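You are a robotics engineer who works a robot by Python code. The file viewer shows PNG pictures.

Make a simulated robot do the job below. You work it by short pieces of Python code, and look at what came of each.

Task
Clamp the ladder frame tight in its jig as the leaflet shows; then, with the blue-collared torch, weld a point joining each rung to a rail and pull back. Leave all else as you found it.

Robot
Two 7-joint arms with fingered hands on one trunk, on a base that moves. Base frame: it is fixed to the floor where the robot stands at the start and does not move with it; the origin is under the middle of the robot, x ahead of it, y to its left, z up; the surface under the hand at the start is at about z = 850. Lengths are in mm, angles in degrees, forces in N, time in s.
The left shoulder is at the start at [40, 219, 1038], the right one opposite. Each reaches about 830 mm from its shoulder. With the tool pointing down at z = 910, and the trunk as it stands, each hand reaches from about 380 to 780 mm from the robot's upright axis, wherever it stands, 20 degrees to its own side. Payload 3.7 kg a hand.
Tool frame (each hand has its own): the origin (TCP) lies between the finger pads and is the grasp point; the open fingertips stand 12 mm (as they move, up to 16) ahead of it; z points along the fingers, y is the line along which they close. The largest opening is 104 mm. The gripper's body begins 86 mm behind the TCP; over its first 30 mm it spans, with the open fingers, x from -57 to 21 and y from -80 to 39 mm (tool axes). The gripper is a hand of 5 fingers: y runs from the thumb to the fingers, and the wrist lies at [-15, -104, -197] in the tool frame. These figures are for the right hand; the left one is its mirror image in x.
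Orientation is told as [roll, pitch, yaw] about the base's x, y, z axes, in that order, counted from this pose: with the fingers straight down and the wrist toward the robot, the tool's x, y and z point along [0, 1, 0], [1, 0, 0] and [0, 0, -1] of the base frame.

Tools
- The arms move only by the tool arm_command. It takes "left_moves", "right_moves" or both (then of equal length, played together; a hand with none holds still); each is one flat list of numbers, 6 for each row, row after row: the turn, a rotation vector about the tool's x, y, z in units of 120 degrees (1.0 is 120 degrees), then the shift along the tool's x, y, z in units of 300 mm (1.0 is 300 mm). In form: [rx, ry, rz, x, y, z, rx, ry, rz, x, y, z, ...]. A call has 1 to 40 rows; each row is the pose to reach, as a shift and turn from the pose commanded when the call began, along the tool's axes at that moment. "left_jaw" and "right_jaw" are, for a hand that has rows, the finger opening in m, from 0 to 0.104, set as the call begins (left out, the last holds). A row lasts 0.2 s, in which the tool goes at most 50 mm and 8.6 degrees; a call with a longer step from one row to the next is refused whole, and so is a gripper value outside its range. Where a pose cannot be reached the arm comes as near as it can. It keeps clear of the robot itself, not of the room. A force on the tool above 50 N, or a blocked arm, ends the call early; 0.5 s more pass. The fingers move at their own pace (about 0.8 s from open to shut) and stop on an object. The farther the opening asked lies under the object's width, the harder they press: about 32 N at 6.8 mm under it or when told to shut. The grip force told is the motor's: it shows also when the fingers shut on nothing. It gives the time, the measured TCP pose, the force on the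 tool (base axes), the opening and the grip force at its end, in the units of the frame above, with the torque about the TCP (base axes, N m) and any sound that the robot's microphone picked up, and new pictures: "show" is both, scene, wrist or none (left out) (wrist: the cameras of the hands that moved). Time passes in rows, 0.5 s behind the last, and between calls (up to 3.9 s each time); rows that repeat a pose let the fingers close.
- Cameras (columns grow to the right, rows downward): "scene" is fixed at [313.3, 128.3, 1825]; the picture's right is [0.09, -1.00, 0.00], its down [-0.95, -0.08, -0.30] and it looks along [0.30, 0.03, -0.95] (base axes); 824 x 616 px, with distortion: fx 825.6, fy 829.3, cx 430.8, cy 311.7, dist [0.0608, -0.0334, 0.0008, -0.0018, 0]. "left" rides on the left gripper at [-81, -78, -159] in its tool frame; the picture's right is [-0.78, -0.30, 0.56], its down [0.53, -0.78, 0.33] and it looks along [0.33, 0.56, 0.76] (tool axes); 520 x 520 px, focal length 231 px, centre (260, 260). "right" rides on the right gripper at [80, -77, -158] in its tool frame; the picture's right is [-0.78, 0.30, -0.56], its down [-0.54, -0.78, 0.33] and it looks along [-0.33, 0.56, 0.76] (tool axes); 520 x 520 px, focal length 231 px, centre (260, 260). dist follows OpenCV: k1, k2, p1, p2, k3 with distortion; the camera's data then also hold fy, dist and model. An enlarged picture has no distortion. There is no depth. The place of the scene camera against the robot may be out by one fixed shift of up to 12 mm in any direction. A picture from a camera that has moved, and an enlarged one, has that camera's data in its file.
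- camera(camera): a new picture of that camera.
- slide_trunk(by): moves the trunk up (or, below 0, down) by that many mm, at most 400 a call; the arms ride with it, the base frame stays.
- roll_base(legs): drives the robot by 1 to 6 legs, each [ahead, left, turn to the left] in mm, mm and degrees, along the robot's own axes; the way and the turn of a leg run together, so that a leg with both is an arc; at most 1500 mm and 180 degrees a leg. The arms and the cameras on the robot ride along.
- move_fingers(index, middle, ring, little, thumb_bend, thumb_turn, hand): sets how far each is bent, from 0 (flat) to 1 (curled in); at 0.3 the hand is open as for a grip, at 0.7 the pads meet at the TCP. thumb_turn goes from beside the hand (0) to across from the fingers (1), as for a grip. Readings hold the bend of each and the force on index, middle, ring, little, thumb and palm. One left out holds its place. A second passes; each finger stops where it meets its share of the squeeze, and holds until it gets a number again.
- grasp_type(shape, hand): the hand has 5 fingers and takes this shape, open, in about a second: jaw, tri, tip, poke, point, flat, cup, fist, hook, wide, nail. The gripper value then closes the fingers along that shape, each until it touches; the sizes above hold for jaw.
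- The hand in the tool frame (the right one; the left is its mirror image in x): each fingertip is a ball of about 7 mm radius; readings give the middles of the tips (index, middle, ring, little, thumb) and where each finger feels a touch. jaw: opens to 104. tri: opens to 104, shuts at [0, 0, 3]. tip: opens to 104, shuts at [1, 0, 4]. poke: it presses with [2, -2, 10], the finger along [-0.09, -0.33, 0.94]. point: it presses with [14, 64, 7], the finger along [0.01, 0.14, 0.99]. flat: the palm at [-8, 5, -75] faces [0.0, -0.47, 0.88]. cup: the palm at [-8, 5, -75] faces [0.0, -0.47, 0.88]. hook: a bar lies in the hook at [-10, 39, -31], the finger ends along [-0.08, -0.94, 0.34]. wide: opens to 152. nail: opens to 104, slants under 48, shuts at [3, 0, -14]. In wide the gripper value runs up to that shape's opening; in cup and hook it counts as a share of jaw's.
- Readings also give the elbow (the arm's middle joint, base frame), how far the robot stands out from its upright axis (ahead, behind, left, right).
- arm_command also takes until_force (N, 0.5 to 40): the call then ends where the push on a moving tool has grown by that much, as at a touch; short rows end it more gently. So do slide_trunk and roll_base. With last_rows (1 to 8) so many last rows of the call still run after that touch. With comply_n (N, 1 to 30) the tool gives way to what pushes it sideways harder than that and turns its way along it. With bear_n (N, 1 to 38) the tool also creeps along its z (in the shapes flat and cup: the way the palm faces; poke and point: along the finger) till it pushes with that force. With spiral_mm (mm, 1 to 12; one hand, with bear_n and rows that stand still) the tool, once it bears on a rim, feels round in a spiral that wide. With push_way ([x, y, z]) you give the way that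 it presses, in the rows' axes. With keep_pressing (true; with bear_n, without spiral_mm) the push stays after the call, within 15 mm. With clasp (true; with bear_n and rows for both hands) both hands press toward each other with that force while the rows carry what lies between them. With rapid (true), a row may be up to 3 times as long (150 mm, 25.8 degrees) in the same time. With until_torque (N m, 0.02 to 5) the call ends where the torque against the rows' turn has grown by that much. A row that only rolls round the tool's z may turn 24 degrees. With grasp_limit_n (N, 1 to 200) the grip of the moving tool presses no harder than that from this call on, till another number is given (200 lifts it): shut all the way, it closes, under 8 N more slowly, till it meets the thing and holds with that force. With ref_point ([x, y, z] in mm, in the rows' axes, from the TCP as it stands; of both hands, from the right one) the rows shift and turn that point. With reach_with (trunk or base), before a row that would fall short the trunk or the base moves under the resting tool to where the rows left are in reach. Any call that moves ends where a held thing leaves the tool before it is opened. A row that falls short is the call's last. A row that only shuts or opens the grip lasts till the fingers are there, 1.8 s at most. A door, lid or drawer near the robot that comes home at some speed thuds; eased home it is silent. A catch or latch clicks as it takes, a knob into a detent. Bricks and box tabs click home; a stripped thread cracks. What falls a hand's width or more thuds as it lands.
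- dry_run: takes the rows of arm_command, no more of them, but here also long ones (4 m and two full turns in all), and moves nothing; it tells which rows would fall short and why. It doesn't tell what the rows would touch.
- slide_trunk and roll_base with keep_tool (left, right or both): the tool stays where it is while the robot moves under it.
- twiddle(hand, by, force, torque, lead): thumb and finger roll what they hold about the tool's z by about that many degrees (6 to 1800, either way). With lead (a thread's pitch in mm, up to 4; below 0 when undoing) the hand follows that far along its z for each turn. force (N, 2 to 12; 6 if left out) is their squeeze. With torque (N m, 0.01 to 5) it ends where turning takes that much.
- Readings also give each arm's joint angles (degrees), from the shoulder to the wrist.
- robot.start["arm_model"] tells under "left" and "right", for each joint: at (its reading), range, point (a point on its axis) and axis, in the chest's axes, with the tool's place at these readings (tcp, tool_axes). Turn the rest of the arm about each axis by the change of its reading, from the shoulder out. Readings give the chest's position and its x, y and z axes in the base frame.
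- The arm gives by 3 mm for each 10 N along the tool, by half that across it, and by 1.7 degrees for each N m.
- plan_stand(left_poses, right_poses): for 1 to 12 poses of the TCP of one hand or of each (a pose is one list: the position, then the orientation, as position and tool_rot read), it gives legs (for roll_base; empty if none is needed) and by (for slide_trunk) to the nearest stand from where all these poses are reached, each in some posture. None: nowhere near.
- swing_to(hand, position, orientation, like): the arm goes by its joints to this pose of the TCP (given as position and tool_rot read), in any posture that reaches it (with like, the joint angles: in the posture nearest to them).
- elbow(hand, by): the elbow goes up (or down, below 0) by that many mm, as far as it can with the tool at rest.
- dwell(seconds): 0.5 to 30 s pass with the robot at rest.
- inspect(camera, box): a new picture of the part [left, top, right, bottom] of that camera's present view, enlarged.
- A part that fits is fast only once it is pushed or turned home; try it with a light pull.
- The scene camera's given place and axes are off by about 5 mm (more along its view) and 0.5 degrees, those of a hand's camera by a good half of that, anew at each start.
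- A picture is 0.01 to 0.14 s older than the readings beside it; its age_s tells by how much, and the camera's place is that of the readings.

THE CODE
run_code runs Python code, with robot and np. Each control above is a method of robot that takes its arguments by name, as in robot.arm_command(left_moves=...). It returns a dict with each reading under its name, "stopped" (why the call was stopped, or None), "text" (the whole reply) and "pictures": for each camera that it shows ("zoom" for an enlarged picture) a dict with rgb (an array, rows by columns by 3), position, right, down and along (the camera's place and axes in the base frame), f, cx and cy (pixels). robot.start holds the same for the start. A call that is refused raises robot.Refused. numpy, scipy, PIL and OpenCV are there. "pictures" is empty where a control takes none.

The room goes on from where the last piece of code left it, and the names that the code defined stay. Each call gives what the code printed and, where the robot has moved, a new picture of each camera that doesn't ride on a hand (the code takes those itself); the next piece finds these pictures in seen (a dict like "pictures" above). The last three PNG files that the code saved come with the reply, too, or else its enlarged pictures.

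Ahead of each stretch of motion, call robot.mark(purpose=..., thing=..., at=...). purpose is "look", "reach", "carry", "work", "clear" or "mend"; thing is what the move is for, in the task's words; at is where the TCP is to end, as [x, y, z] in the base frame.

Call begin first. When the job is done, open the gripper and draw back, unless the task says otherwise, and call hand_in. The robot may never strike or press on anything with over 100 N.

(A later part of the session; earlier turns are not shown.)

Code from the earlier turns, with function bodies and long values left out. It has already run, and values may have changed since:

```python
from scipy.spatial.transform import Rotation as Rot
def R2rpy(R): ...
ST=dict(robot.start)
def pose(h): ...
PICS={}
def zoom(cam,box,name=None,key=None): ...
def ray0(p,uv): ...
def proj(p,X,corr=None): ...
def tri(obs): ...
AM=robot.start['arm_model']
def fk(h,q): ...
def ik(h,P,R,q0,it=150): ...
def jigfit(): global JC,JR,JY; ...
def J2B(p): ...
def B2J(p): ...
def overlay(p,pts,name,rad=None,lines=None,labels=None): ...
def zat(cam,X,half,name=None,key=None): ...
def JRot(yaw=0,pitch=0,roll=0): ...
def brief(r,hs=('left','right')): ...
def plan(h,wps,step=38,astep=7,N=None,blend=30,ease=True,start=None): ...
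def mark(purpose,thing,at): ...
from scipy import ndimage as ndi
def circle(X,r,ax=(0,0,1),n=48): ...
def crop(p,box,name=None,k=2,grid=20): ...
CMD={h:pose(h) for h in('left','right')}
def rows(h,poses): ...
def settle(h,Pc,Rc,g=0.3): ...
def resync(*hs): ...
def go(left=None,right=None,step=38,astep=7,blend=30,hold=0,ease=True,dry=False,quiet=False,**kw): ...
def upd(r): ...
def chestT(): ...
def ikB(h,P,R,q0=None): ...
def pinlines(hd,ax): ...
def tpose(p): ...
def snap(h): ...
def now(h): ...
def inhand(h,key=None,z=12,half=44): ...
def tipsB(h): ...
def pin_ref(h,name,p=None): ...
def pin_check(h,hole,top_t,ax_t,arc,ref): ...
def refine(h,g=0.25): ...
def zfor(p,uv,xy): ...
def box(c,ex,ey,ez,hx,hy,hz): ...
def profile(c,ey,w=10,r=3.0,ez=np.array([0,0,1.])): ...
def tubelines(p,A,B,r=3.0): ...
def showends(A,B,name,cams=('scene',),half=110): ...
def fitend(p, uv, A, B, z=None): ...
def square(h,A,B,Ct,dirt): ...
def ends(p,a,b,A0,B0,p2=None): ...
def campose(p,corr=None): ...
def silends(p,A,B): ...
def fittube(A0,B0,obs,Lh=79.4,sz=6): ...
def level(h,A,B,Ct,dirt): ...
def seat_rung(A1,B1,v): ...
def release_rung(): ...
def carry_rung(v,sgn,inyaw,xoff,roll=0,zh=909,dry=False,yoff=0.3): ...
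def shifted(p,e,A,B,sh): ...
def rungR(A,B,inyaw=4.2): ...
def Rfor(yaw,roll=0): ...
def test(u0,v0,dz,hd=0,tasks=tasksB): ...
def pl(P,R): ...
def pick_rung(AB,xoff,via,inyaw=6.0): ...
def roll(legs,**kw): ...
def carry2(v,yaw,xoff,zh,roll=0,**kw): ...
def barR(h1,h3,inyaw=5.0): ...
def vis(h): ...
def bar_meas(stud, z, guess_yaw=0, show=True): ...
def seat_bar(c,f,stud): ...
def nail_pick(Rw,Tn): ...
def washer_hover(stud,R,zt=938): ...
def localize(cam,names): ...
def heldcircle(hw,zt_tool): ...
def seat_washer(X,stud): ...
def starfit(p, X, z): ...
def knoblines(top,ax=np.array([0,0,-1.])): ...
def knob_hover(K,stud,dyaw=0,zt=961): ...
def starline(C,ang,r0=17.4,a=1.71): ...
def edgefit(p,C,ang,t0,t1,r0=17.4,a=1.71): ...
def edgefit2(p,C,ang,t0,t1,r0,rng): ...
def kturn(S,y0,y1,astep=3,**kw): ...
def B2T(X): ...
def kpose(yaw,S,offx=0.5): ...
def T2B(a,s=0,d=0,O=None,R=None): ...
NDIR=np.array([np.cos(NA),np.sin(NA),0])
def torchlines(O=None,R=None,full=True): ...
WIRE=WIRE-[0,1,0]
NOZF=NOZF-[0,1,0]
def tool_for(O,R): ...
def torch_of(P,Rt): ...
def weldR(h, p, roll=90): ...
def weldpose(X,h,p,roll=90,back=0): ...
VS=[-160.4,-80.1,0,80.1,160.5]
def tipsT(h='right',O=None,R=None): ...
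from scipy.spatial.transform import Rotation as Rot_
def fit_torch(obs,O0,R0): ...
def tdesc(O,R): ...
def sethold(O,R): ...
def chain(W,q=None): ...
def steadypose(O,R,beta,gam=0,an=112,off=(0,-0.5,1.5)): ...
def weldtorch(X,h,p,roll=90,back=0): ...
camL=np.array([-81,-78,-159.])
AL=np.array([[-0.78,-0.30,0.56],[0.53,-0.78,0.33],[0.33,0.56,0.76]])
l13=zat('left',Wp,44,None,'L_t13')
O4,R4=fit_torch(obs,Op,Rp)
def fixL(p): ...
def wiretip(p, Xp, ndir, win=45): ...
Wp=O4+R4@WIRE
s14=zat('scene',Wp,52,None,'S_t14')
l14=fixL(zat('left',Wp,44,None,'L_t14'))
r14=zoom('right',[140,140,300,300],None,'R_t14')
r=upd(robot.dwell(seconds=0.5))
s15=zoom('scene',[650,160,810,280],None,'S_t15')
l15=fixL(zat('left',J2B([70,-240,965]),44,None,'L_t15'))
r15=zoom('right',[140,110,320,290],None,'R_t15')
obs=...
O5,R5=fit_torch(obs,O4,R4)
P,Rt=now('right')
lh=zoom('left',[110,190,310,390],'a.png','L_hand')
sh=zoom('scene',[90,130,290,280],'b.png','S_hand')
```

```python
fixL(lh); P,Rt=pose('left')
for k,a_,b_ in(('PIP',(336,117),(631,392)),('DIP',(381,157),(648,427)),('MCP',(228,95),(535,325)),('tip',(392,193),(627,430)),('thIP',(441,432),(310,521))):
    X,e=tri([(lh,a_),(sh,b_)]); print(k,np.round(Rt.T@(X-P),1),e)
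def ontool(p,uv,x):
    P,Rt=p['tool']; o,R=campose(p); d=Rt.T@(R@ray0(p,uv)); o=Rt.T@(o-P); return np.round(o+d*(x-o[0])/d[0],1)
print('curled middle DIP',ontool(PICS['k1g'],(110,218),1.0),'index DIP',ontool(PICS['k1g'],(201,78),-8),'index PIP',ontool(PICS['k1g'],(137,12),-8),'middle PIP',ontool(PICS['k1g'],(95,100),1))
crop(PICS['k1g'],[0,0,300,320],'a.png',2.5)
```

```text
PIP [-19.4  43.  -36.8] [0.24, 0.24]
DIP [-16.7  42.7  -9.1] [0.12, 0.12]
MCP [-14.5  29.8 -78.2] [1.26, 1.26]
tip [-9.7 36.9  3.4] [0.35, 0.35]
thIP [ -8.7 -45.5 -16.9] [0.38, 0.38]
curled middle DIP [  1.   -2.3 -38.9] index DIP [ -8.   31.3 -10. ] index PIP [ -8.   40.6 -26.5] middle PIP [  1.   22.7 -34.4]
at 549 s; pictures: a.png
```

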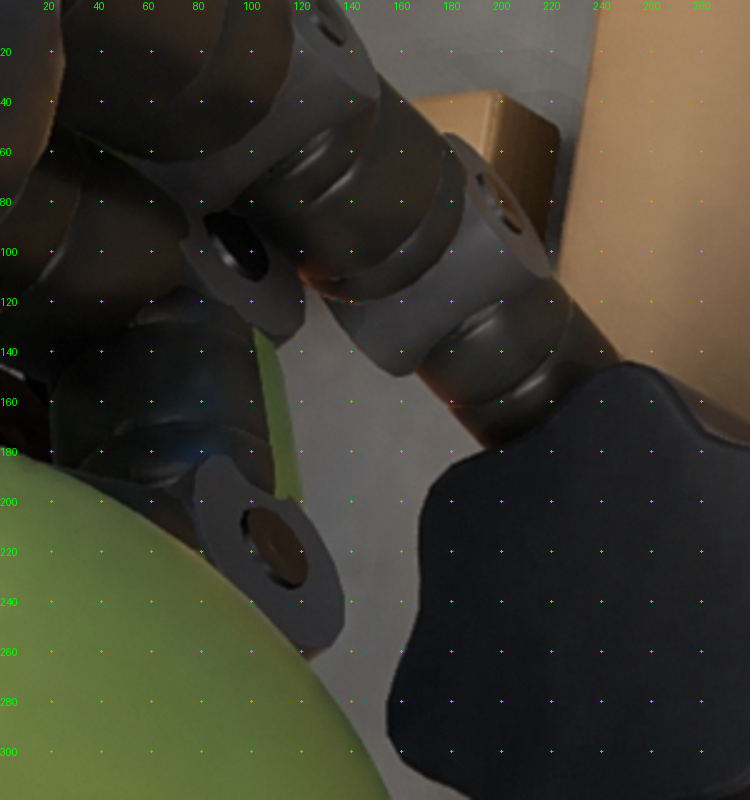

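```python
from scipy.spatial.transform import Slerp
FIST=np.array([13,9,-54.])
def fistpose(O,R,beta,under=True,gam=-8,an=84,off=FIST):
    a,s,d=R.T; b=np.radians(beta); g=np.radians(gam); x0=-a if under else a
    z=-d*np.cos(b)+s*np.sin(b); y=np.cross(z,x0); z2=z*np.cos(g)+x0*np.sin(g); Rt=np.c_[np.cross(y,z2),y,z2]
    return O+an*a-Rt@np.array(off,float),Rt
def ikpath(h,A,B,q,n=6):
    sl=Slerp([0,1],Rot_.from_matrix([A[1],B[1]])); mm=99; ee=0
    for t in np.linspace(0,1,n+1)[1:]:
        res=ikB(h,A[0]+(B[0]-A[0])*t,sl(t).as_matrix(),q); q=res[0]; mm=min(mm,res[2]); ee=max(ee,res[1])
    return q,ee,mm,res[3]
resync('left')
for H in (-15,-5):
  out=[]; q=np.array(ST['right_joint angles']); A=CMD['right']
  for v in (VS[0],0,VS[4]):
    B=weldpose(J2B([80,v,894]),H,46,86); q,e,m,el=ikpath('right',A,B,q,3); A=B; out.append((float(e),m,q.astype(int).tolist()))
  print('right',H,out)
  for under,beta in((True,-20),(True,0),(True,20),(False,40),(False,60)):
    out=[]; q=np.array(ST['left_joint angles']); A=CMD['left']
    for v in (VS[0],0,VS[4]):
        O,R=weldtorch(J2B([80,v,894]),H,46,86); B=fistpose(O,R,beta,under); q,e,m,el=ikpath('left',A,B,q,6 if v==VS[0] else 3); A=B; out.append((float(e),m,q.astype(int).tolist()))
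    P,Rt=B; x=AL@(Rt.T@(O+R@WIRE-P)-camL); wr=P+Rt@np.array([15,-104,-197.])
    print('  ',under,beta,out,'px',np.round(260+231*x[:2]/x[2]),'wrist',np.round(B2J(wr)),'cam',np.round(B2J(P+Rt@camL)),'elb',np.round(el))
print([ (j['range']) for j in robot.start['arm_model']['left']['joints']] if 'joints' in robot.start['arm_model']['left'] else AM['left']['range'])
```

```text
right -15 [(0.0, 33, [105, 31, -64, 98, -29, 66, -20]), (0.0, 31, [110, 8, -67, 93, -39, 51, -9]), (0.0, 7, [124, -16, -78, 72, -27, 40, -16])]
   True -20 [(0.0, 18, [57, 23, -14, 104, 104, -84, -154]), (0.0, 15, [47, 36, 8, 106, 121, -100, -155]), (0.1, 0, [38, 52, 24, 92, 137, -115, -163])] px [356.  37.] wrist [  96.  344. 1123.] cam [ 145.  297. 1041.] elb [-77. 319. 887.]
   True 0 [(0.0, 11, [69, 23, -25, 90, 114, -98, -161]), (0.0, 4, [60, 40, -9, 96, 128, -111, -161]), (39.7, 0, [53, 65, -5, 85, 145, -115, -172])] px [357.  83.] wrist [ 129.  308. 1163.] cam [ 172.  269. 1074.] elb [-76. 353. 958.]
   True 20 [(0.0, 3, [82, 21, -40, 76, 122, -111, -169]), (10.0, 0, [80, 47, -39, 87, 138, -115, -172]), (115.7, 0, [77, 65, -34, 78, 146, -115, -172])] px [364. 122.] wrist [ 148.  257. 1194.] cam [ 189.  229. 1099.] elb [ -54.  340. 1008.]
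   False 40 [(0.0, 19, [43, 21, -10, 108, 109, -70, 18]), (0.0, 29, [33, 33, 14, 110, 127, -86, 18]), (0.0, 12, [25, 46, 33, 95, 144, -103, 15])] px [107. 456.] wrist [  89.  352. 1054.] cam [  17.  335. 1131.] elb [-107.  309.  840.]
   False 60 [(0.0, 16, [57, 26, -20, 96, 121, -84, 15]), (0.0, 18, [46, 43, -3, 99, 137, -97, 13]), (0.0, 1, [35, 60, 11, 86, 153, -114, 6])] px [129. 421.] wrist [ 130.  332. 1097.] cam [  50.  318. 1165.] elb [-95. 350. 909.]
right -5 [(0.0, 29, [106, 31, -67, 90, -19, 78, -32]), (0.0, 33, [109, 10, -69, 88, -27, 61, -24]), (0.0, 9, [121, -14, -78, 69, -18, 51, -30])]
   True -20 [(0.0, 19, [56, 29, -20, 111, 98, -73, -146]), (0.0, 22, [43, 38, 10, 113, 114, -92, -150]), (0.0, 5, [34, 50, 31, 99, 130, -110, -158])] px [356.  37.] wrist [  64.  344. 1123.] cam [ 120.  306. 1041.] elb [-85. 316. 872.]
   True 0 [(0.0, 19, [68, 27, -27, 97, 109, -90, -153]), (0.0, 12, [57, 43, -7, 102, 124, -103, -156]), (0.7, 0, [45, 65, 5, 91, 140, -115, -171])] px [357.  83.] wrist [ 102.  314. 1163.] cam [ 152.  284. 1074.] elb [-88. 359. 944.]
   True 20 [(0.0, 11, [81, 24, -39, 82, 118, -104, -161]), (0.0, 1, [73, 45, -27, 92, 131, -114, -162]), (62.6, 0, [72, 68, -30, 85, 144, -115, -172])] px [364. 122.] wrist [ 131.  268. 1194.] cam [ 176.  247. 1099.] elb [ -71.  357. 1003.]
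   False 40 [(0.0, 21, [41, 24, -13, 116, 99, -59, 25]), (0.0, 25, [29, 33, 17, 118, 119, -78, 22]), (0.0, 19, [20, 44, 39, 103, 138, -96, 17])] px [107. 456.] wrist [  56.  350. 1054.] cam [ -12.  321. 1131.] elb [-124.  311.  825.]
   False 60 [(0.0, 18, [54, 27, -19, 104, 112, -75, 22]), (0.0, 26, [42, 43, 2, 107, 130, -89, 19]), (0.0, 9, [27, 59, 21, 93, 147, -106, 10])] px [129. 421.] wrist [ 100.  338. 1097.] cam [  23.  310. 1165.] elb [-110.  353.  892.]
[[-66.0, 170.0], [-23.0, 147.0], [-147.0, 147.0], [2.0, 144.0], [-164.0, 164.0], [-115.0, 115.0], [-172.0, 172.0]]
at 549 s; pictures: none, as the robot has not moved
```

```python
def ikB2(h,P,R,q0,dz=0):
    c,A=chestT(); c=c+[0,0,dz]; q,e,m,el=ik(h,A.T@(P-c),A.T@R,q0); return np.round(q),round(e,1),round(m),B2J(c+A@el)
def ikpath(h,A,B,q,n=6,dz=0):
    sl=Slerp([0,1],Rot_.from_matrix([A[1],B[1]])); mm=99; ee=0
    for t in np.linspace(0,1,n+1)[1:]:
        res=ikB2(h,A[0]+(B[0]-A[0])*t,sl(t).as_matrix(),q,dz); q=res[0]; mm=min(mm,res[2]); ee=max(ee,res[1])
    return q,ee,mm,res[3]
for dz in (0,120):
  for HS in ((0,10,20),):
    out=[]; q=np.array(ST['right_joint angles']); A=CMD['right']
    for v,H in zip((VS[0],0,VS[4]),HS):
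        B=weldpose(J2B([80,v,894]),H,46,86); q,e,m,el=ikpath('right',A,B,q,3,dz); A=B; out.append((float(e),m,q.astype(int).tolist()))
    print(dz,'right',HS,out)
    for under,beta in((True,-15),(True,0),(False,50),(False,65)):
        out=[]; q=np.array(ST['left_joint angles']); A=CMD['left']
        for v,H in zip((VS[0],0,VS[4]),HS):
            O,R=weldtorch(J2B([80,v,894]),H,46,86); B=fistpose(O,R,beta,under); q,e,m,el=ikpath('left',A,B,q,6 if v==VS[0] else 3,dz); A=B; out.append((float(e),m,q.astype(int).tolist(),np.round(el).astype(int).tolist()))
        print('  ',under,beta,out)
```

```text
0 right (0, 10, 20) [(0.0, 27, [107, 30, -70, 85, -16, 85, -37]), (0.0, 32, [110, 9, -73, 75, -14, 81, -41]), (0.0, 3, [118, -20, -80, 44, -5, 91, -52])]
   True -15 [(0.0, 20, [60, 31, -24, 111, 98, -72, -143], [-1, 190, 904]), (0.0, 23, [42, 46, 5, 121, 107, -82, -142], [-56, 285, 877]), (0.0, 21, [22, 54, 39, 115, 118, -94, -148], [-122, 346, 868])]
   True 0 [(0.0, 23, [68, 29, -29, 100, 106, -85, -149], [15, 168, 938]), (0.0, 23, [54, 48, -6, 112, 116, -92, -146], [-33, 281, 916]), (0.0, 13, [31, 61, 25, 107, 125, -102, -153], [-106, 359, 910])]
   False 50 [(0.0, 20, [47, 28, -17, 114, 101, -63, 28], [-32, 183, 846]), (0.0, 21, [29, 40, 13, 123, 112, -71, 29], [-91, 275, 826]), (0.0, 21, [11, 47, 45, 117, 125, -83, 23], [-156, 335, 827])]
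   False 65 [(0.0, 18, [57, 29, -22, 104, 111, -75, 25], [-7, 180, 888]), (0.0, 30, [40, 46, 3, 114, 121, -81, 27], [-64, 289, 870]), (0.0, 24, [15, 58, 36, 108, 133, -91, 20], [-141, 363, 875])]
120 right (0, 10, 20) [(0.0, 38, [94, 36, -73, 98, -23, 77, -46]), (0.0, 36, [96, 13, -76, 89, -24, 73, -47]), (0.0, 9, [103, -14, -84, 62, -16, 79, -57])]
   True -15 [(0.0, 15, [40, 32, -23, 115, 93, -67, -156], [-55, 214, 949]), (0.0, 14, [17, 38, 13, 125, 101, -81, -158], [-134, 281, 915]), (0.0, 7, [3, 39, 45, 119, 111, -96, -165], [-190, 315, 910])]
   True 0 [(0.0, 12, [50, 30, -28, 106, 100, -81, -160], [-26, 193, 979]), (0.0, 12, [28, 44, 2, 117, 107, -89, -160], [-94, 290, 955]), (0.0, 5, [7, 50, 36, 113, 116, -102, -167], [-165, 346, 952])]
   False 50 [(0.0, 25, [28, 25, -15, 113, 101, -62, 9], [-99, 197, 900]), (0.0, 22, [8, 34, 15, 122, 111, -71, 8], [-176, 276, 889]), (0.0, 22, [-7, 36, 45, 116, 123, -84, 2], [-234, 317, 898])]
   False 65 [(0.0, 31, [39, 30, -23, 106, 108, -72, 10], [-57, 203, 942]), (0.0, 28, [17, 44, 6, 116, 118, -78, 8], [-133, 305, 934]), (0.0, 26, [-6, 49, 39, 110, 129, -89, 1], [-209, 361, 947])]
at 549 s; pictures: none, as the robot has not moved
```

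```python
def family(h,P,R,q0,dz=0):
    c,A=chestT(); c=c+[0,0,dz]; Pc_,Rc_=A.T@(P-c),A.T@R; rg=np.array(AM[h]['range']); out=[]
    q00,e,m,el=ik(h,Pc_,Rc_,q0)
    for sg in(1,-1):
        q=q00.copy(); nprev=None
        for k in range(60):
            p,Rc,pts,axs=fk(h,q); J=np.r_[np.cross(axs,p-pts).T,200*axs.T]; n=np.linalg.svd(J)[2][-1]
            n=n*(sg*np.sign(n[2]) if nprev is None else np.sign(n@nprev)); nprev=n; q=q+4*n
            for _ in range(3):
                p,Rc,pts,axs=fk(h,q); e=np.r_[Pc_-p,200*Rot.from_matrix(Rc_@Rc.T).as_rotvec()]; J=np.r_[np.cross(axs,p-pts).T,200*axs.T]; q=q+np.degrees(np.linalg.pinv(J)@e)
            m=np.min(np.minimum(q-rg[:,0],rg[:,1]-q))
            if m<3: break
            out.append((B2J(c+A@pts[3])[2],m,q.copy(),B2J(c+A@pts[3])))
    out.sort(key=lambda t:t[0]); return out
for dz in(0,100):
  for under,beta in((True,-15),(True,0),(False,50),(False,70)):
    q=np.array(ST['left_joint angles']); A=CMD['left']; txt=[]
    for v,H in zip((VS[0],0,VS[4]),(0,8,15)):
        O,R=weldtorch(J2B([80,v,894]),H,46,86); B=fistpose(O,R,beta,under); q,e,m,el=ikpath('left',A,B,q,6 if v==VS[0] else 3,dz); A=B
        F=family('left',*B,q,dz)
        if F: txt.append(f"v{v:.0f} z {F[0][0]:.0f}..{F[-1][0]:.0f} top q{np.round(F[-1][2]).astype(int).tolist()}")
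    print(dz,under,beta,txt)
```

```text
0 True -15 ['v-160 z 856..1081 top q[106, 55, -89, 111, 142, -34, -169]', 'v0 z 847..1023 top q[78, 81, -54, 119, 141, -49, -169]', 'v160 z 856..946 top q[-16, 73, 54, 111, 139, -77, -169]']
0 True 0 ['v-160 z 892..1071 top q[101, 48, -79, 100, 140, -57, -168]', 'v0 z 883..1036 top q[91, 74, -64, 110, 142, -67, -169]', 'v160 z 902..969 top q[14, 77, 26, 104, 139, -92, -169]']
0 False 50 ['v-160 z 812..1027 top q[89, 57, -80, 114, 161, -26, -14]', 'v0 z 801..997 top q[38, 82, -24, 122, 161, -40, -12]', 'v160 z 813..960 top q[-47, 71, 68, 113, 161, -64, -11]']
0 False 70 ['v-160 z 859..1064 top q[100, 51, -87, 101, 160, -51, -8]', 'v0 z 845..1037 top q[95, 78, -78, 110, 160, -62, -7]', 'v160 z 861..1007 top q[-52, 83, 74, 102, 161, -82, -9]']
100 True -15 ['v-160 z 885..1085 top q[76, 55, -71, 115, 124, -34, -168]', 'v0 z 872..1010 top q[18, 66, -2, 123, 122, -55, -169]', 'v160 z 887..921 top q[1, 47, 43, 115, 119, -93, -168]']
100 True 0 ['v-160 z 917..1080 top q[76, 48, -65, 106, 124, -56, -169]', 'v0 z 906..1028 top q[38, 65, -19, 116, 124, -71, -169]', 'v160 z 934..953 top q[11, 54, 33, 109, 121, -103, -168]']
100 False 50 ['v-160 z 856..1064 top q[70, 57, -74, 114, 160, -26, -29]', 'v0 z 844..1055 top q[9, 77, -11, 122, 160, -40, -29]', 'v160 z 858..1040 top q[-49, 66, 54, 113, 161, -63, -29]']
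100 False 70 ['v-160 z 895..1126 top q[90, 52, -92, 103, 161, -46, -22]', 'v0 z 881..1116 top q[81, 80, -82, 113, 161, -56, -24]', 'v160 z 904..1096 top q[-61, 79, 64, 105, 159, -78, -26]']
at 549 s; pictures: none, as the robot has not moved
```

```python
for dz in(0,100):
  for HS in ((-10,-3,5),):
    out=[]; q=np.array(ST['right_joint angles']); A=CMD['right']
    for v,H in zip((VS[0],0,VS[4]),HS):
        B=weldpose(J2B([80,v,894]),H,45,82); q,e,m,el=ikpath('right',A,B,q,3,dz); A=B; out.append((float(e),m,q.astype(int).tolist(),np.round(B2J(B[0])).tolist()))
    print(dz,'right',HS,out)
    for beta,gam in((90,45),(90,35),(75,40),(60,35)):
        q=np.array(ST['left_joint angles']); A=CMD['left']; txt=[]
        for v,H in zip((VS[0],0,VS[4]),HS):
            O,R=weldtorch(J2B([80,v,894]),H,45,82); B=steadypose(O,R,beta,gam); q,e,m,el=ikpath('left',A,B,q,4,dz); A=B
            F=family('left',*B,q,dz); txt.append((float(e),m,q.astype(int).tolist(),f"{F[0][0]:.0f}..{F[-1][0]:.0f}" if F else None))
        P,Rt=B; x=AL@(Rt.T@(O+R@WIRE-P)-camL)
        print('  ',beta,gam,txt,'px',np.round(260+231*x[:2]/x[2]),np.round(R2rpy(Rt)-np.array([0,0,JY])))
```

```text
0 right (-10, -3, 5) [(0.0, 30, [108, 29, -67, 92, -23, 75, -28], [-86.0, -112.0, 1200.0]), (0.0, 31, [111, 8, -70, 84, -24, 67, -29], [-90.0, 28.0, 1200.0]), (0.0, 6, [121, -17, -79, 58, -10, 70, -42], [-92.0, 164.0, 1200.0])]
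   90 45 [(0.0, 21, [100, 39, -62, 94, 112, -82, -12], '983..1238'), (0.0, 28, [100, 65, -59, 104, 121, -87, -17], '980..1190'), (0.0, 18, [98, 86, -55, 99, 127, -97, -30], '991..1062')] px [308. 335.] [ -0.  -6. -79.]
   90 35 [(0.0, 20, [97, 36, -60, 86, 117, -86, -12], '989..1211'), (0.0, 24, [97, 62, -58, 97, 126, -91, -16], '984..1194'), (0.0, 14, [101, 82, -60, 92, 131, -101, -27], '1005..1084')] px [289. 343.] [-10.  -6. -79.]
   75 40 [(0.0, 23, [89, 44, -52, 101, 107, -74, 0], '937..1212'), (0.0, 35, [79, 69, -37, 109, 119, -80, -7], '934..1142'), (0.0, 29, [81, 95, -45, 101, 135, -84, -27], '1017..1147')] px [304. 357.] [ -7. -16. -68.]
   60 35 [(0.0, 26, [76, 47, -40, 109, 101, -66, 11], '891..1180'), (0.0, 29, [51, 67, -7, 114, 114, -75, 3], '887..1082'), (0.0, 27, [2, 73, 49, 105, 123, -88, -10], '898..1007')] px [294. 379.] [-17. -26. -56.]
100 right (-10, -3, 5) [(0.0, 40, [96, 33, -70, 104, -30, 68, -33], [-86.0, -112.0, 1200.0]), (0.0, 34, [99, 11, -73, 96, -34, 60, -31], [-90.0, 28.0, 1200.0]), (0.0, 9, [108, -14, -82, 72, -21, 60, -44], [-92.0, 164.0, 1200.0])]
   90 45 [(0.0, 34, [86, 44, -62, 104, 103, -73, -13], '990..1321'), (0.0, 29, [77, 71, -51, 115, 114, -76, -22], '989..1238'), (0.0, 29, [78, 98, -57, 110, 129, -78, -43], '1086..1284')] px [308. 335.] [ -0.  -6. -79.]
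   90 35 [(0.0, 36, [83, 41, -60, 96, 110, -78, -15], '998..1288'), (0.0, 33, [75, 68, -50, 107, 120, -82, -21], '995..1247'), (0.0, 30, [63, 93, -43, 102, 133, -85, -41], '1115..1267')] px [289. 343.] [-10.  -6. -79.]
   75 40 [(0.0, 31, [73, 48, -51, 109, 99, -67, -4], '947..1288'), (0.0, 27, [45, 71, -19, 117, 112, -72, -14], '945..1186'), (0.0, 27, [-12, 71, 48, 110, 118, -88, -27], '962..1098')] px [304. 357.] [ -7. -16. -68.]
   60 35 [(0.0, 29, [58, 50, -38, 115, 94, -58, 4], '910..1245'), (0.0, 23, [20, 63, 9, 121, 108, -69, -7], '903..1130'), (0.0, 24, [-12, 60, 52, 111, 117, -85, -20], '921..1077')] px [294. 379.] [-17. -26. -56.]
at 549 s; pictures: none, as the robot has not moved
```

```python
Ps,Rs=steadypose(O5,R5,90,40,an=112); print(B2J(Ps),R2rpy(Rs)-np.array([0,0,JY]))
Ps,Rs=steadypose(O5,R5,97,40,an=112); print(B2J(Ps),R2rpy(Rs)-np.array([0,0,JY]))
Ps,Rs=steadypose(O5,R5,90,40,an=112)
pre=Ps-55*Rs[:,2]+8*Rs[:,0]
WL=[(J2B([110,150,1090]),JRot(-85,0),60),(pre+JR@np.array([25,70,15]),Rs,40),(pre,Rs)]
q=np.array(ST['left_joint angles']); A=CMD['left']
for B in WL: q,e,m,el=ikpath('left',A,B,q,3); A=B; print(B2J(B[0]),q,e,m,el,'wrist',B2J(B[0]+B[1]@np.array([15,-104,-197.])),'cam',B2J(B[0]+B[1]@camL))
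print('right cam',B2J(CMD['right'][0]+CMD['right'][1]@np.array([80,-77,-158.])),'right thumb',B2J(CMD['right'][0]+CMD['right'][1]@np.array([0,-45,-30.])))
d=go(left=WL,dry=True)
```

```text
[  51.97 -205.6  1118.16] [ -6.92 -14.48 -98.45]
[  51.9  -205.73 1118.14] [  -5.84   -9.65 -103.63]
[ 110.  150. 1090.] [ 119.   68.  -77.   78.  123. -104.  -38.] 0 11 [ -80.4   356.49 1093.96] wrist [ 115.88  254.91 1287.  ] cam [  22.51  220.64 1249.  ]
[  93.35 -124.47 1185.09] [110.  28. -54.  57. 121. -99. -26.] 0 14 [   8.69  160.01 1134.88] wrist [ 153.47   17.39 1346.68] cam [  50.01    0.68 1327.86]
[  68.35 -194.47 1170.09] [107.  21. -53.  61. 116. -92. -20.] 0 19 [  13.96  122.13 1125.4 ] wrist [ 128.47  -52.61 1331.68] cam [  25.01  -69.32 1312.86]
right cam [  24.95 -304.51 1304.83] right thumb [ -58.31 -174.61 1303.32]
17 rows; every row is in reach
left fingertips at the last pose, as now bent (base frame): [[678.0, -127.0, 1174.0], [696.0, -126.0, 1172.0], [715.0, -68.0, 1216.0], [726.0, -65.0, 1221.0], [682.0, -54.0, 1155.0]]
at 549 s; pictures: scene
```

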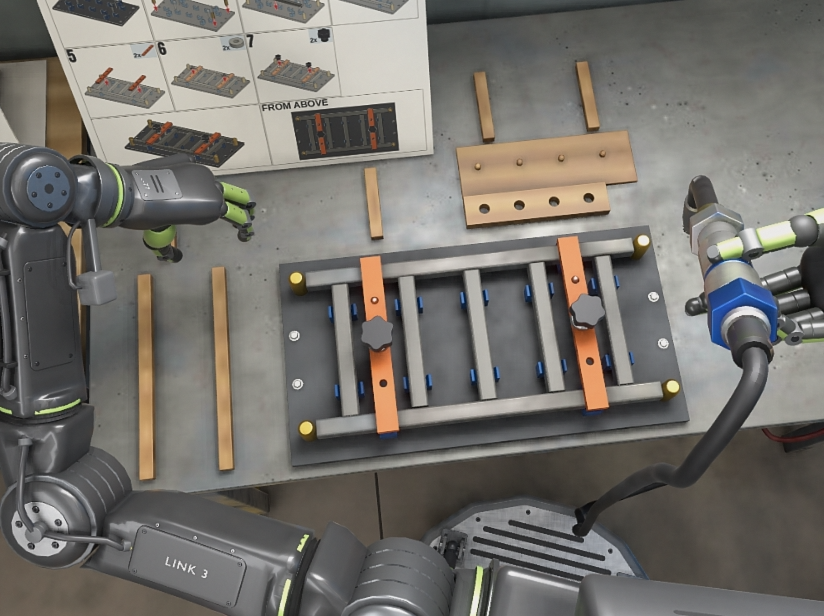

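```python
mark('reach','blue-collared torch',Ps)
r=upd(robot.grasp_type(shape='tip',hand='left'))
r=go(left=WL,left_jaw=0.052,step=36,hold=1); print(ST['left_fingertips'],ST['left_elbow'],ST['right_touch'],ST['right_finger forces'])
def necklines(O,R):
    f=lambda p:O+R@np.array(p,float)
    return torchlines(O,R)+[circle(f([a,0,0]),8.3,R[:,0]) for a in(50,80,112)]
l16=zat('left',O5+R5@np.array([140,20,0]),90,None,'L_t16'); overlay(l16,[],'a.png',lines=necklines(O5,R5))
r16=zoom('right',[60,0,320,260],None,'R_t16'); overlay(r16,[],'b.png',lines=necklines(O5,R5))
```

```text
t 554.3 stopped: None
  left J [  67.09 -194.19 1167.  ] rot [ -6.6  -14.2  -98.73] F [ 0.11 -0.43 -0.3 ] T [-0.02 -0.01 -0.02] gap 51.7 grip 0.1 ff [0.0, 0.0, 0.1, 0.1, 0.0, 0.0] q [121.  27. -82.  62. 140. -80. -29.]
  > left joints allow a turn about the tool's z of: [40.0, -150.0]
[[-0.5, 33.0, 4.2], [9.3, -4.4, -46.8], [25.2, -7.1, -54.6], [37.6, -8.4, -62.4], [-0.1, -34.7, 2.8]] [535.6, 236.9, 1174.8] [[11.0, 43.0, -25.8], [-13.3, 14.8, 4.4], [-31.1, 11.2, 1.7], [-32.0, -6.0, -16.9], [1.8, -10.8, -1.1]] [3.8, 11.5, 14.0, 6.2, 18.9, 0.1]
at 554 s; pictures: scene, a.png, b.png
```

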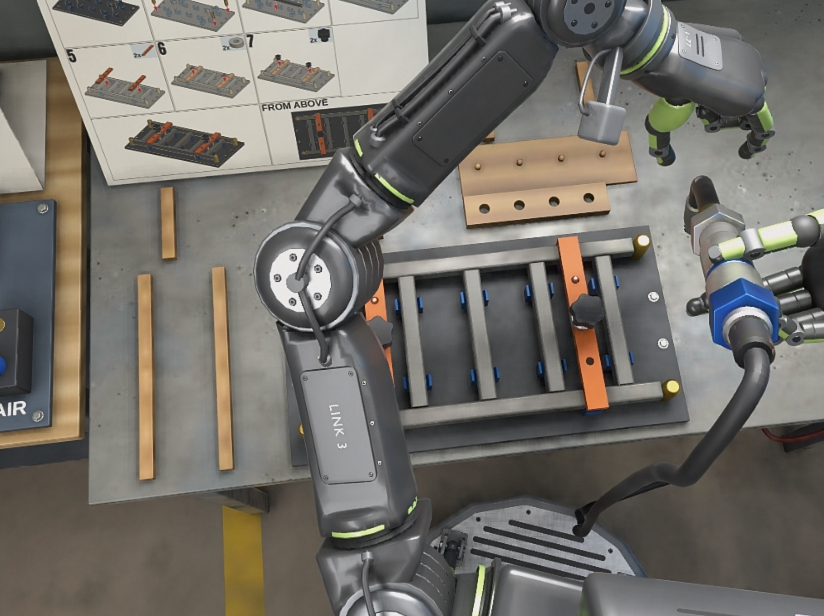

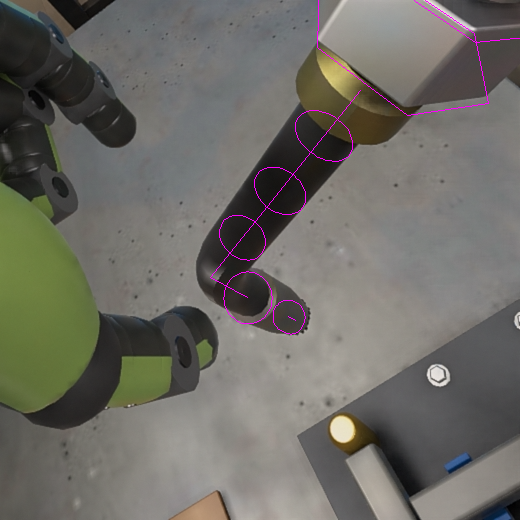

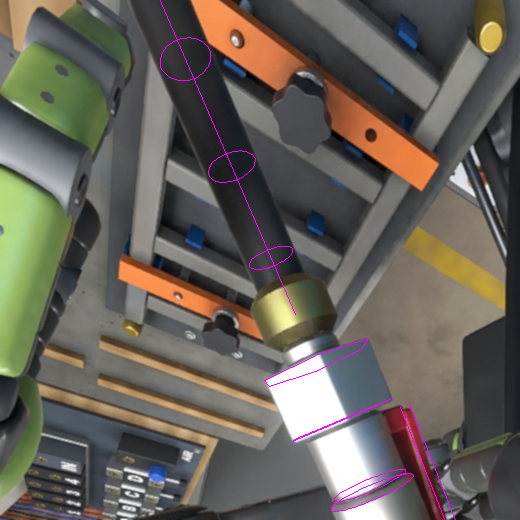

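```python
resync('left')
r=go(left=[(Ps-20*Rs[:,2]+2*Rs[:,0],Rs,10),(Ps,Rs)],step=16,hold=1); print(ST['left_fingertips']); print(tipsT('left',O5,R5))
l17=zat('left',O5+R5@np.array([130,10,0]),70,None,'L_t17'); overlay(l17,[],'a.png',lines=necklines(O5,R5))
r17=zoom('right',[70,0,210,140],None,'R_t17'); P,Rt=now('left'); overlay(r17,[P+Rt@np.array(t) for t in (ST['left_fingertips'][0],ST['left_fingertips'][4])],'b.png',rad=6.5,lines=necklines(O5,R5))
s17=zat('scene',O5+112*R5[:,0],70,None,'S_t17'); overlay(s17,[P+Rt@np.array(t) for t in (ST['left_fingertips'][0],ST['left_fingertips'][4])],'c.png',rad=6.5,lines=necklines(O5,R5))
```

```text
t 555.7 stopped: None
  left J [  51.23 -205.99 1117.6 ] rot [ -7.1  -14.6  -98.13] F [ 0.32 -1.4   0.1 ] T [-0.01  0.02  0.02] gap 51.7 grip 0.0 ff [0.0, 0.0, 0.0, 0.0, 0.1, 0.0] q [117.  32. -84.  75. 138. -71. -26.]
  > left joints allow a turn about the tool's z of: [60.0, -160.0]
[[-0.5, 33.0, 4.2], [9.3, -4.4, -46.8], [25.2, -7.1, -54.6], [37.6, -8.4, -62.4], [-0.1, -34.7, 2.8]]
[[113.7   2.3 -33. ]
 [ 88.4 -42.9   4.6]
 [ 95.6 -59.1   7.4]
 [100.1 -73.    8.8]
 [112.9   1.3  34.7]]
at 556 s; pictures: scene, a.png, b.png, c.png
```

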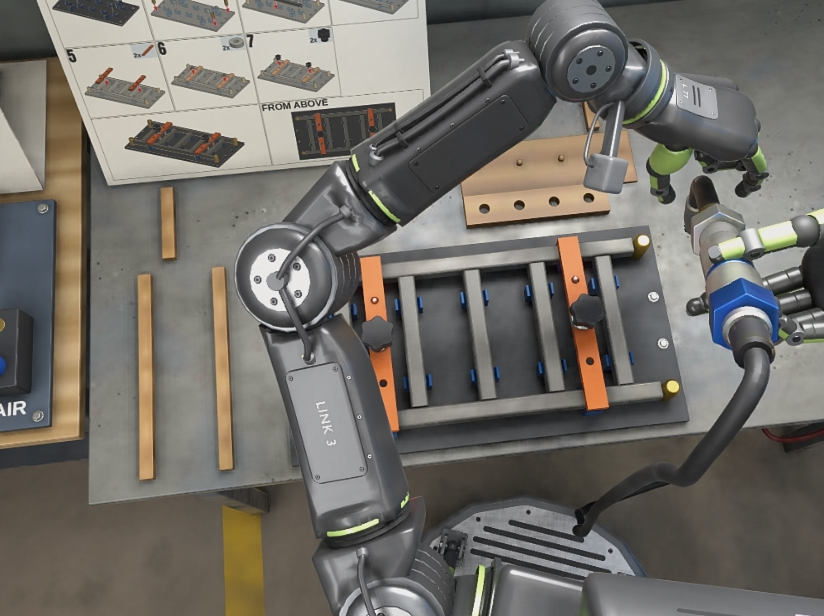

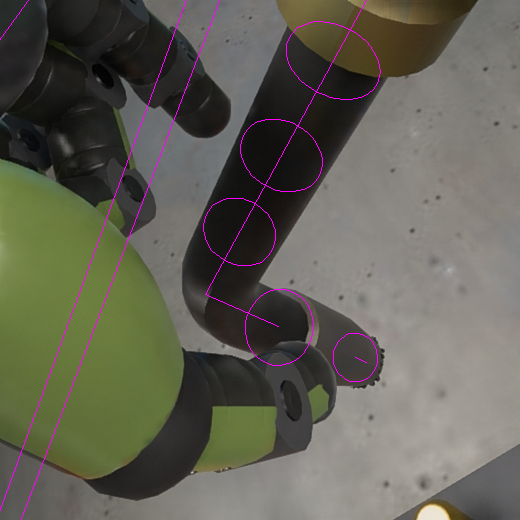

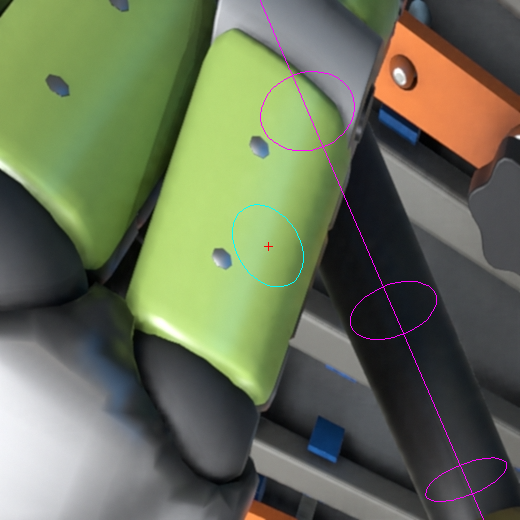

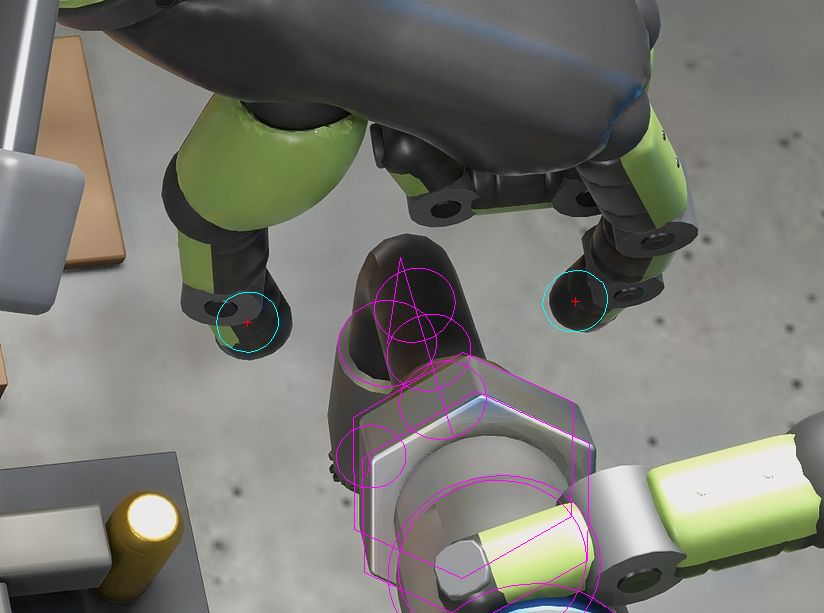

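```python
Pc,Rc=CMD['left']; mark('work','blue-collared torch',Pc)
r=go(left=[(Pc-1.2*R5[:,1]-0.5*R5[:,2],Rc)],hold=5,left_jaw=0.012,grasp_limit_n=20); print(ST['left_touch'],ST['left_fingertips']); print(tipsT('left',O5,R5)); brief(r,['right'])
l18=zat('left',O5+R5@np.array([130,10,0]),70,None,'L_t18'); overlay(l18,[],'a.png',lines=necklines(O5,R5))
s18=zat('scene',O5+112*R5[:,0],70,None,'S_t18'); overlay(s18,[],'c.png',lines=necklines(O5,R5))
```

```text
t 557.4 stopped: None
  left J [  50.83 -204.48 1119.4 ] rot [ -7.1  -14.7  -98.13] F [ 0.51 -0.    0.  ] T [-0.04 -0.02  0.01] gap 14.6 grip 17.8 ff [17.7, 0.0, 0.0, 0.1, 17.6, 0.0] q [117.  31. -84.  75. 138. -71. -26.]
  > left joints allow a turn about the tool's z of: [60.0, -160.0]
[[-1.5, 9.1, 3.4], None, None, None, [-0.9, -10.0, 3.5]] [[-0.9, 13.0, 2.0], [9.0, -3.6, -54.0], [25.2, -7.1, -61.3], [35.9, -8.9, -67.2], [-0.5, -14.8, 2.3]]
[[110.5  -0.1 -13.7]
 [ 82.2 -49.4   3.1]
 [ 89.9 -65.3   6.7]
 [ 94.3 -76.7   8.5]
 [111.   -0.   14.1]]
t 557.4 stopped: None
  right J [ -73.78 -143.84 1261.  ] rot [ -92.6    70.7  -183.63] F [  0.17  -0.65 -11.3 ] T [ 0.01 -0.22  0.07] gap 50.0 grip 27.8 ff [3.9, 11.6, 13.8, 6.7, 19.0, 0.0] q [127.  26. -82.  75. -12.  88. -27.]
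  > left joints allow a turn about the tool's z of: [60.0, -160.0]
at 557 s; pictures: scene, a.png, c.png
```

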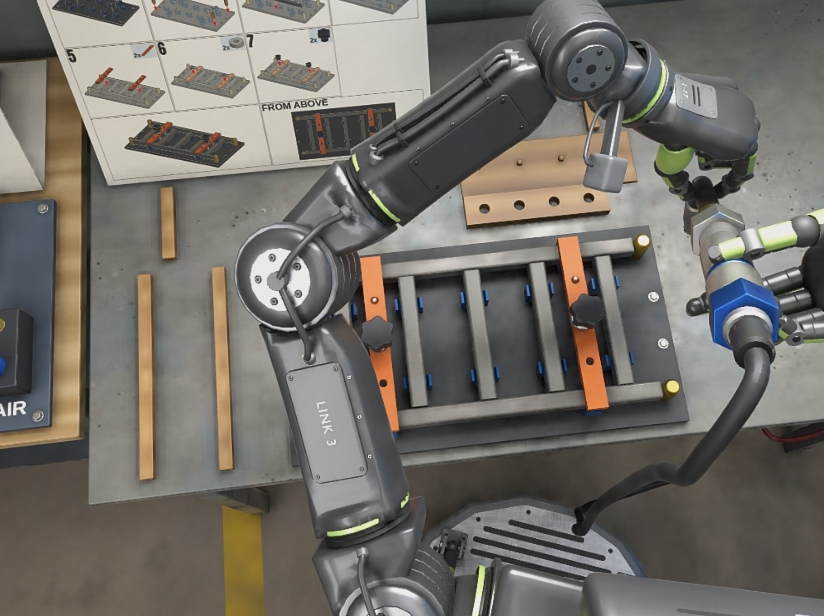

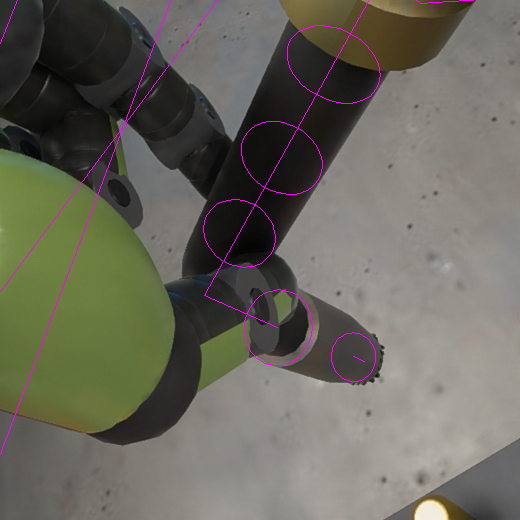

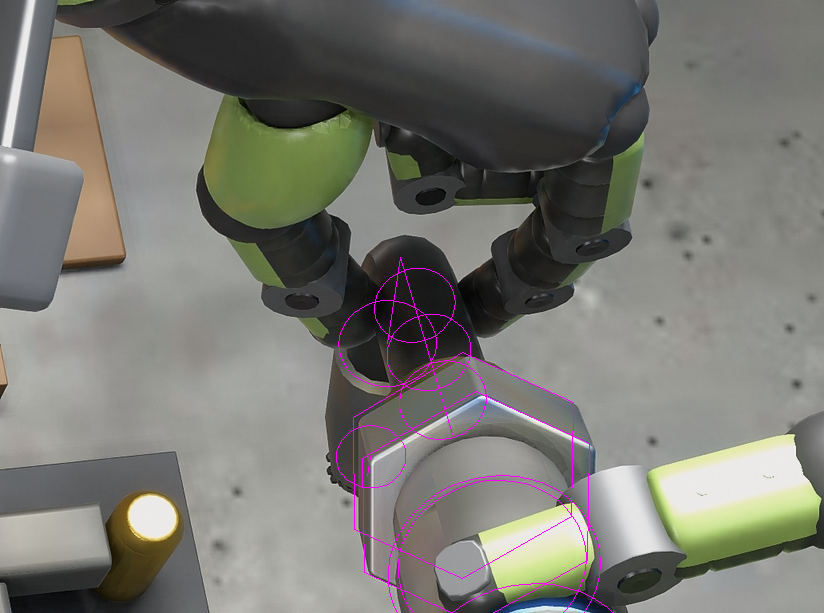

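```python
TS=dict(O=O5-0.8*R5[:,2]*0,R=R5.copy())
def carry2(way,step=14,astep=2.0,hold=0,dry=False,quiet=False,**kw):
    # way: (wire tip, torch axes[, blend]) ; both hands keep their hold
    O,R=TS['O'],TS['R']; X0=O+R@WIRE
    ps=plan('right',way,step,astep,None,12,True,(X0,R)); ps=ps+[ps[-1]]*hold; a={}; END={}
    for h in('left','right'):
        P,Rt=CMD[h]; p_=R.T@(P-X0); r_=R.T@Rt; hp=[(X+Rr@p_,Rr@r_) for X,Rr in ps]; a[h+'_moves']=rows(h,hp); END[h]=hp[-1]
    if dry: r=robot.dry_run(**a); print(len(ps),'rows;',r['text'][:300]); return r
    r=upd(robot.arm_command(**a,**kw))
    if r['stopped']:
        P0,R0=CMD['left']; resync('left','right'); P1,R1=CMD['left']; TS['O']=P1+R1@R0.T@(O-P0); TS['R']=R1@R0.T@R
    else:
        for h in END: settle(h,*END[h])
        TS['R']=ps[-1][1]; TS['O']=ps[-1][0]-TS['R']@WIRE
    if not quiet: brief(r); print('  touch L',ST['left_touch'],'R',ST['right_touch'],'elbows',B2J(ST['left_elbow']),B2J(ST['right_elbow']))
    return r
SEAM=[J2B([80.2,v,893.2]) for v in VS]; HS=[-8,-5,-2,3,8]
Rw=weldR(HS[0],45,84)
way=[(J2B([79,-178,945]),weldR(-11,45,83),20),(SEAM[0]+[0,0,14],Rw)]
d=carry2(way,dry=True)
```

```text
11 rows; every row is in reach
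left fingertips at the last pose, as now bent (base frame): [[659.0, -61.0, 1069.0], [670.0, -39.0, 1123.0], [686.0, -32.0, 1129.0], [697.0, -29.0, 1133.0], [656.0, -33.0, 1067.0]]
right fingertips at the last pose, as now bent (base frame): [[506.0, -39.0, 1163.0], [499.0, -45
at 557 s; pictures: scene
```

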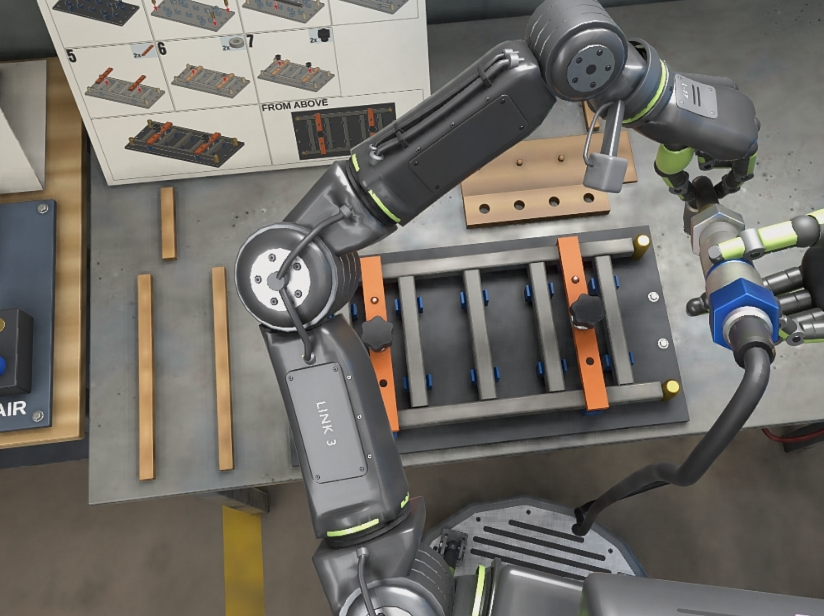

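```python
mark('carry','blue-collared torch',tool_for(SEAM[0]+[0,0,14]-Rw@WIRE,Rw)[0])
r=carry2(way,hold=2)
def look_tip(tag,i):
    O,R=TS['O'],TS['R']; X=O+R@(NOZF-12*NDIR)
    s=zat('scene',X,52,None,'S_'+tag); l=zat('left',X,44,None,'L_'+tag)
    return s,l
s19,l19=look_tip('h0',0)
overlay(s19,[SEAM[0]],'a.png',lines=torchlines(TS['O'],TS['R'])); overlay(l19,[SEAM[0]],'b.png',lines=torchlines(TS['O'],TS['R']))
```

```text
t 560.4 stopped: None
  left J [  49.84 -147.77 1070.5 ] rot [ -5.2   -4.4  -93.33] F [ 1.53 -0.01  0.5 ] T [-0.01 -0.02  0.05] gap 14.7 grip 14.4 ff [12.7, 0.0, 0.1, 0.1, 12.6, 0.0] q [120.  40. -90.  88. 132. -72. -19.]
  right J [ -88.11 -120.51 1214.  ] rot [-123.7    70.6   151.67] F [-1.63  0.03 -9.5 ] T [ 0.02 -0.14 -0.03] gap 50.0 grip 27.2 ff [4.1, 11.2, 13.3, 6.1, 19.3, 0.0] q [117.  32. -78.  91. -12.  74. -36.]
  > left joints allow a turn about the tool's z of: [70.0, -180.0]
  > right joints allow a turn about the tool's z of: [360.0, -290.0]
  touch L [[-4.5, 8.1, 4.4], None, None, None, [-2.8, -10.5, 2.4]] R [[12.0, 43.2, -27.0], [-12.8, 15.2, 3.8], [-31.2, 10.2, 1.9], [-32.3, -5.9, -17.1], [2.2, -12.8, -0.8]] elbows [ -15.85  223.99 1153.5 ] [-254.67 -512.39 1156.2 ]
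at 561 s; pictures: scene, a.png, b.png
```

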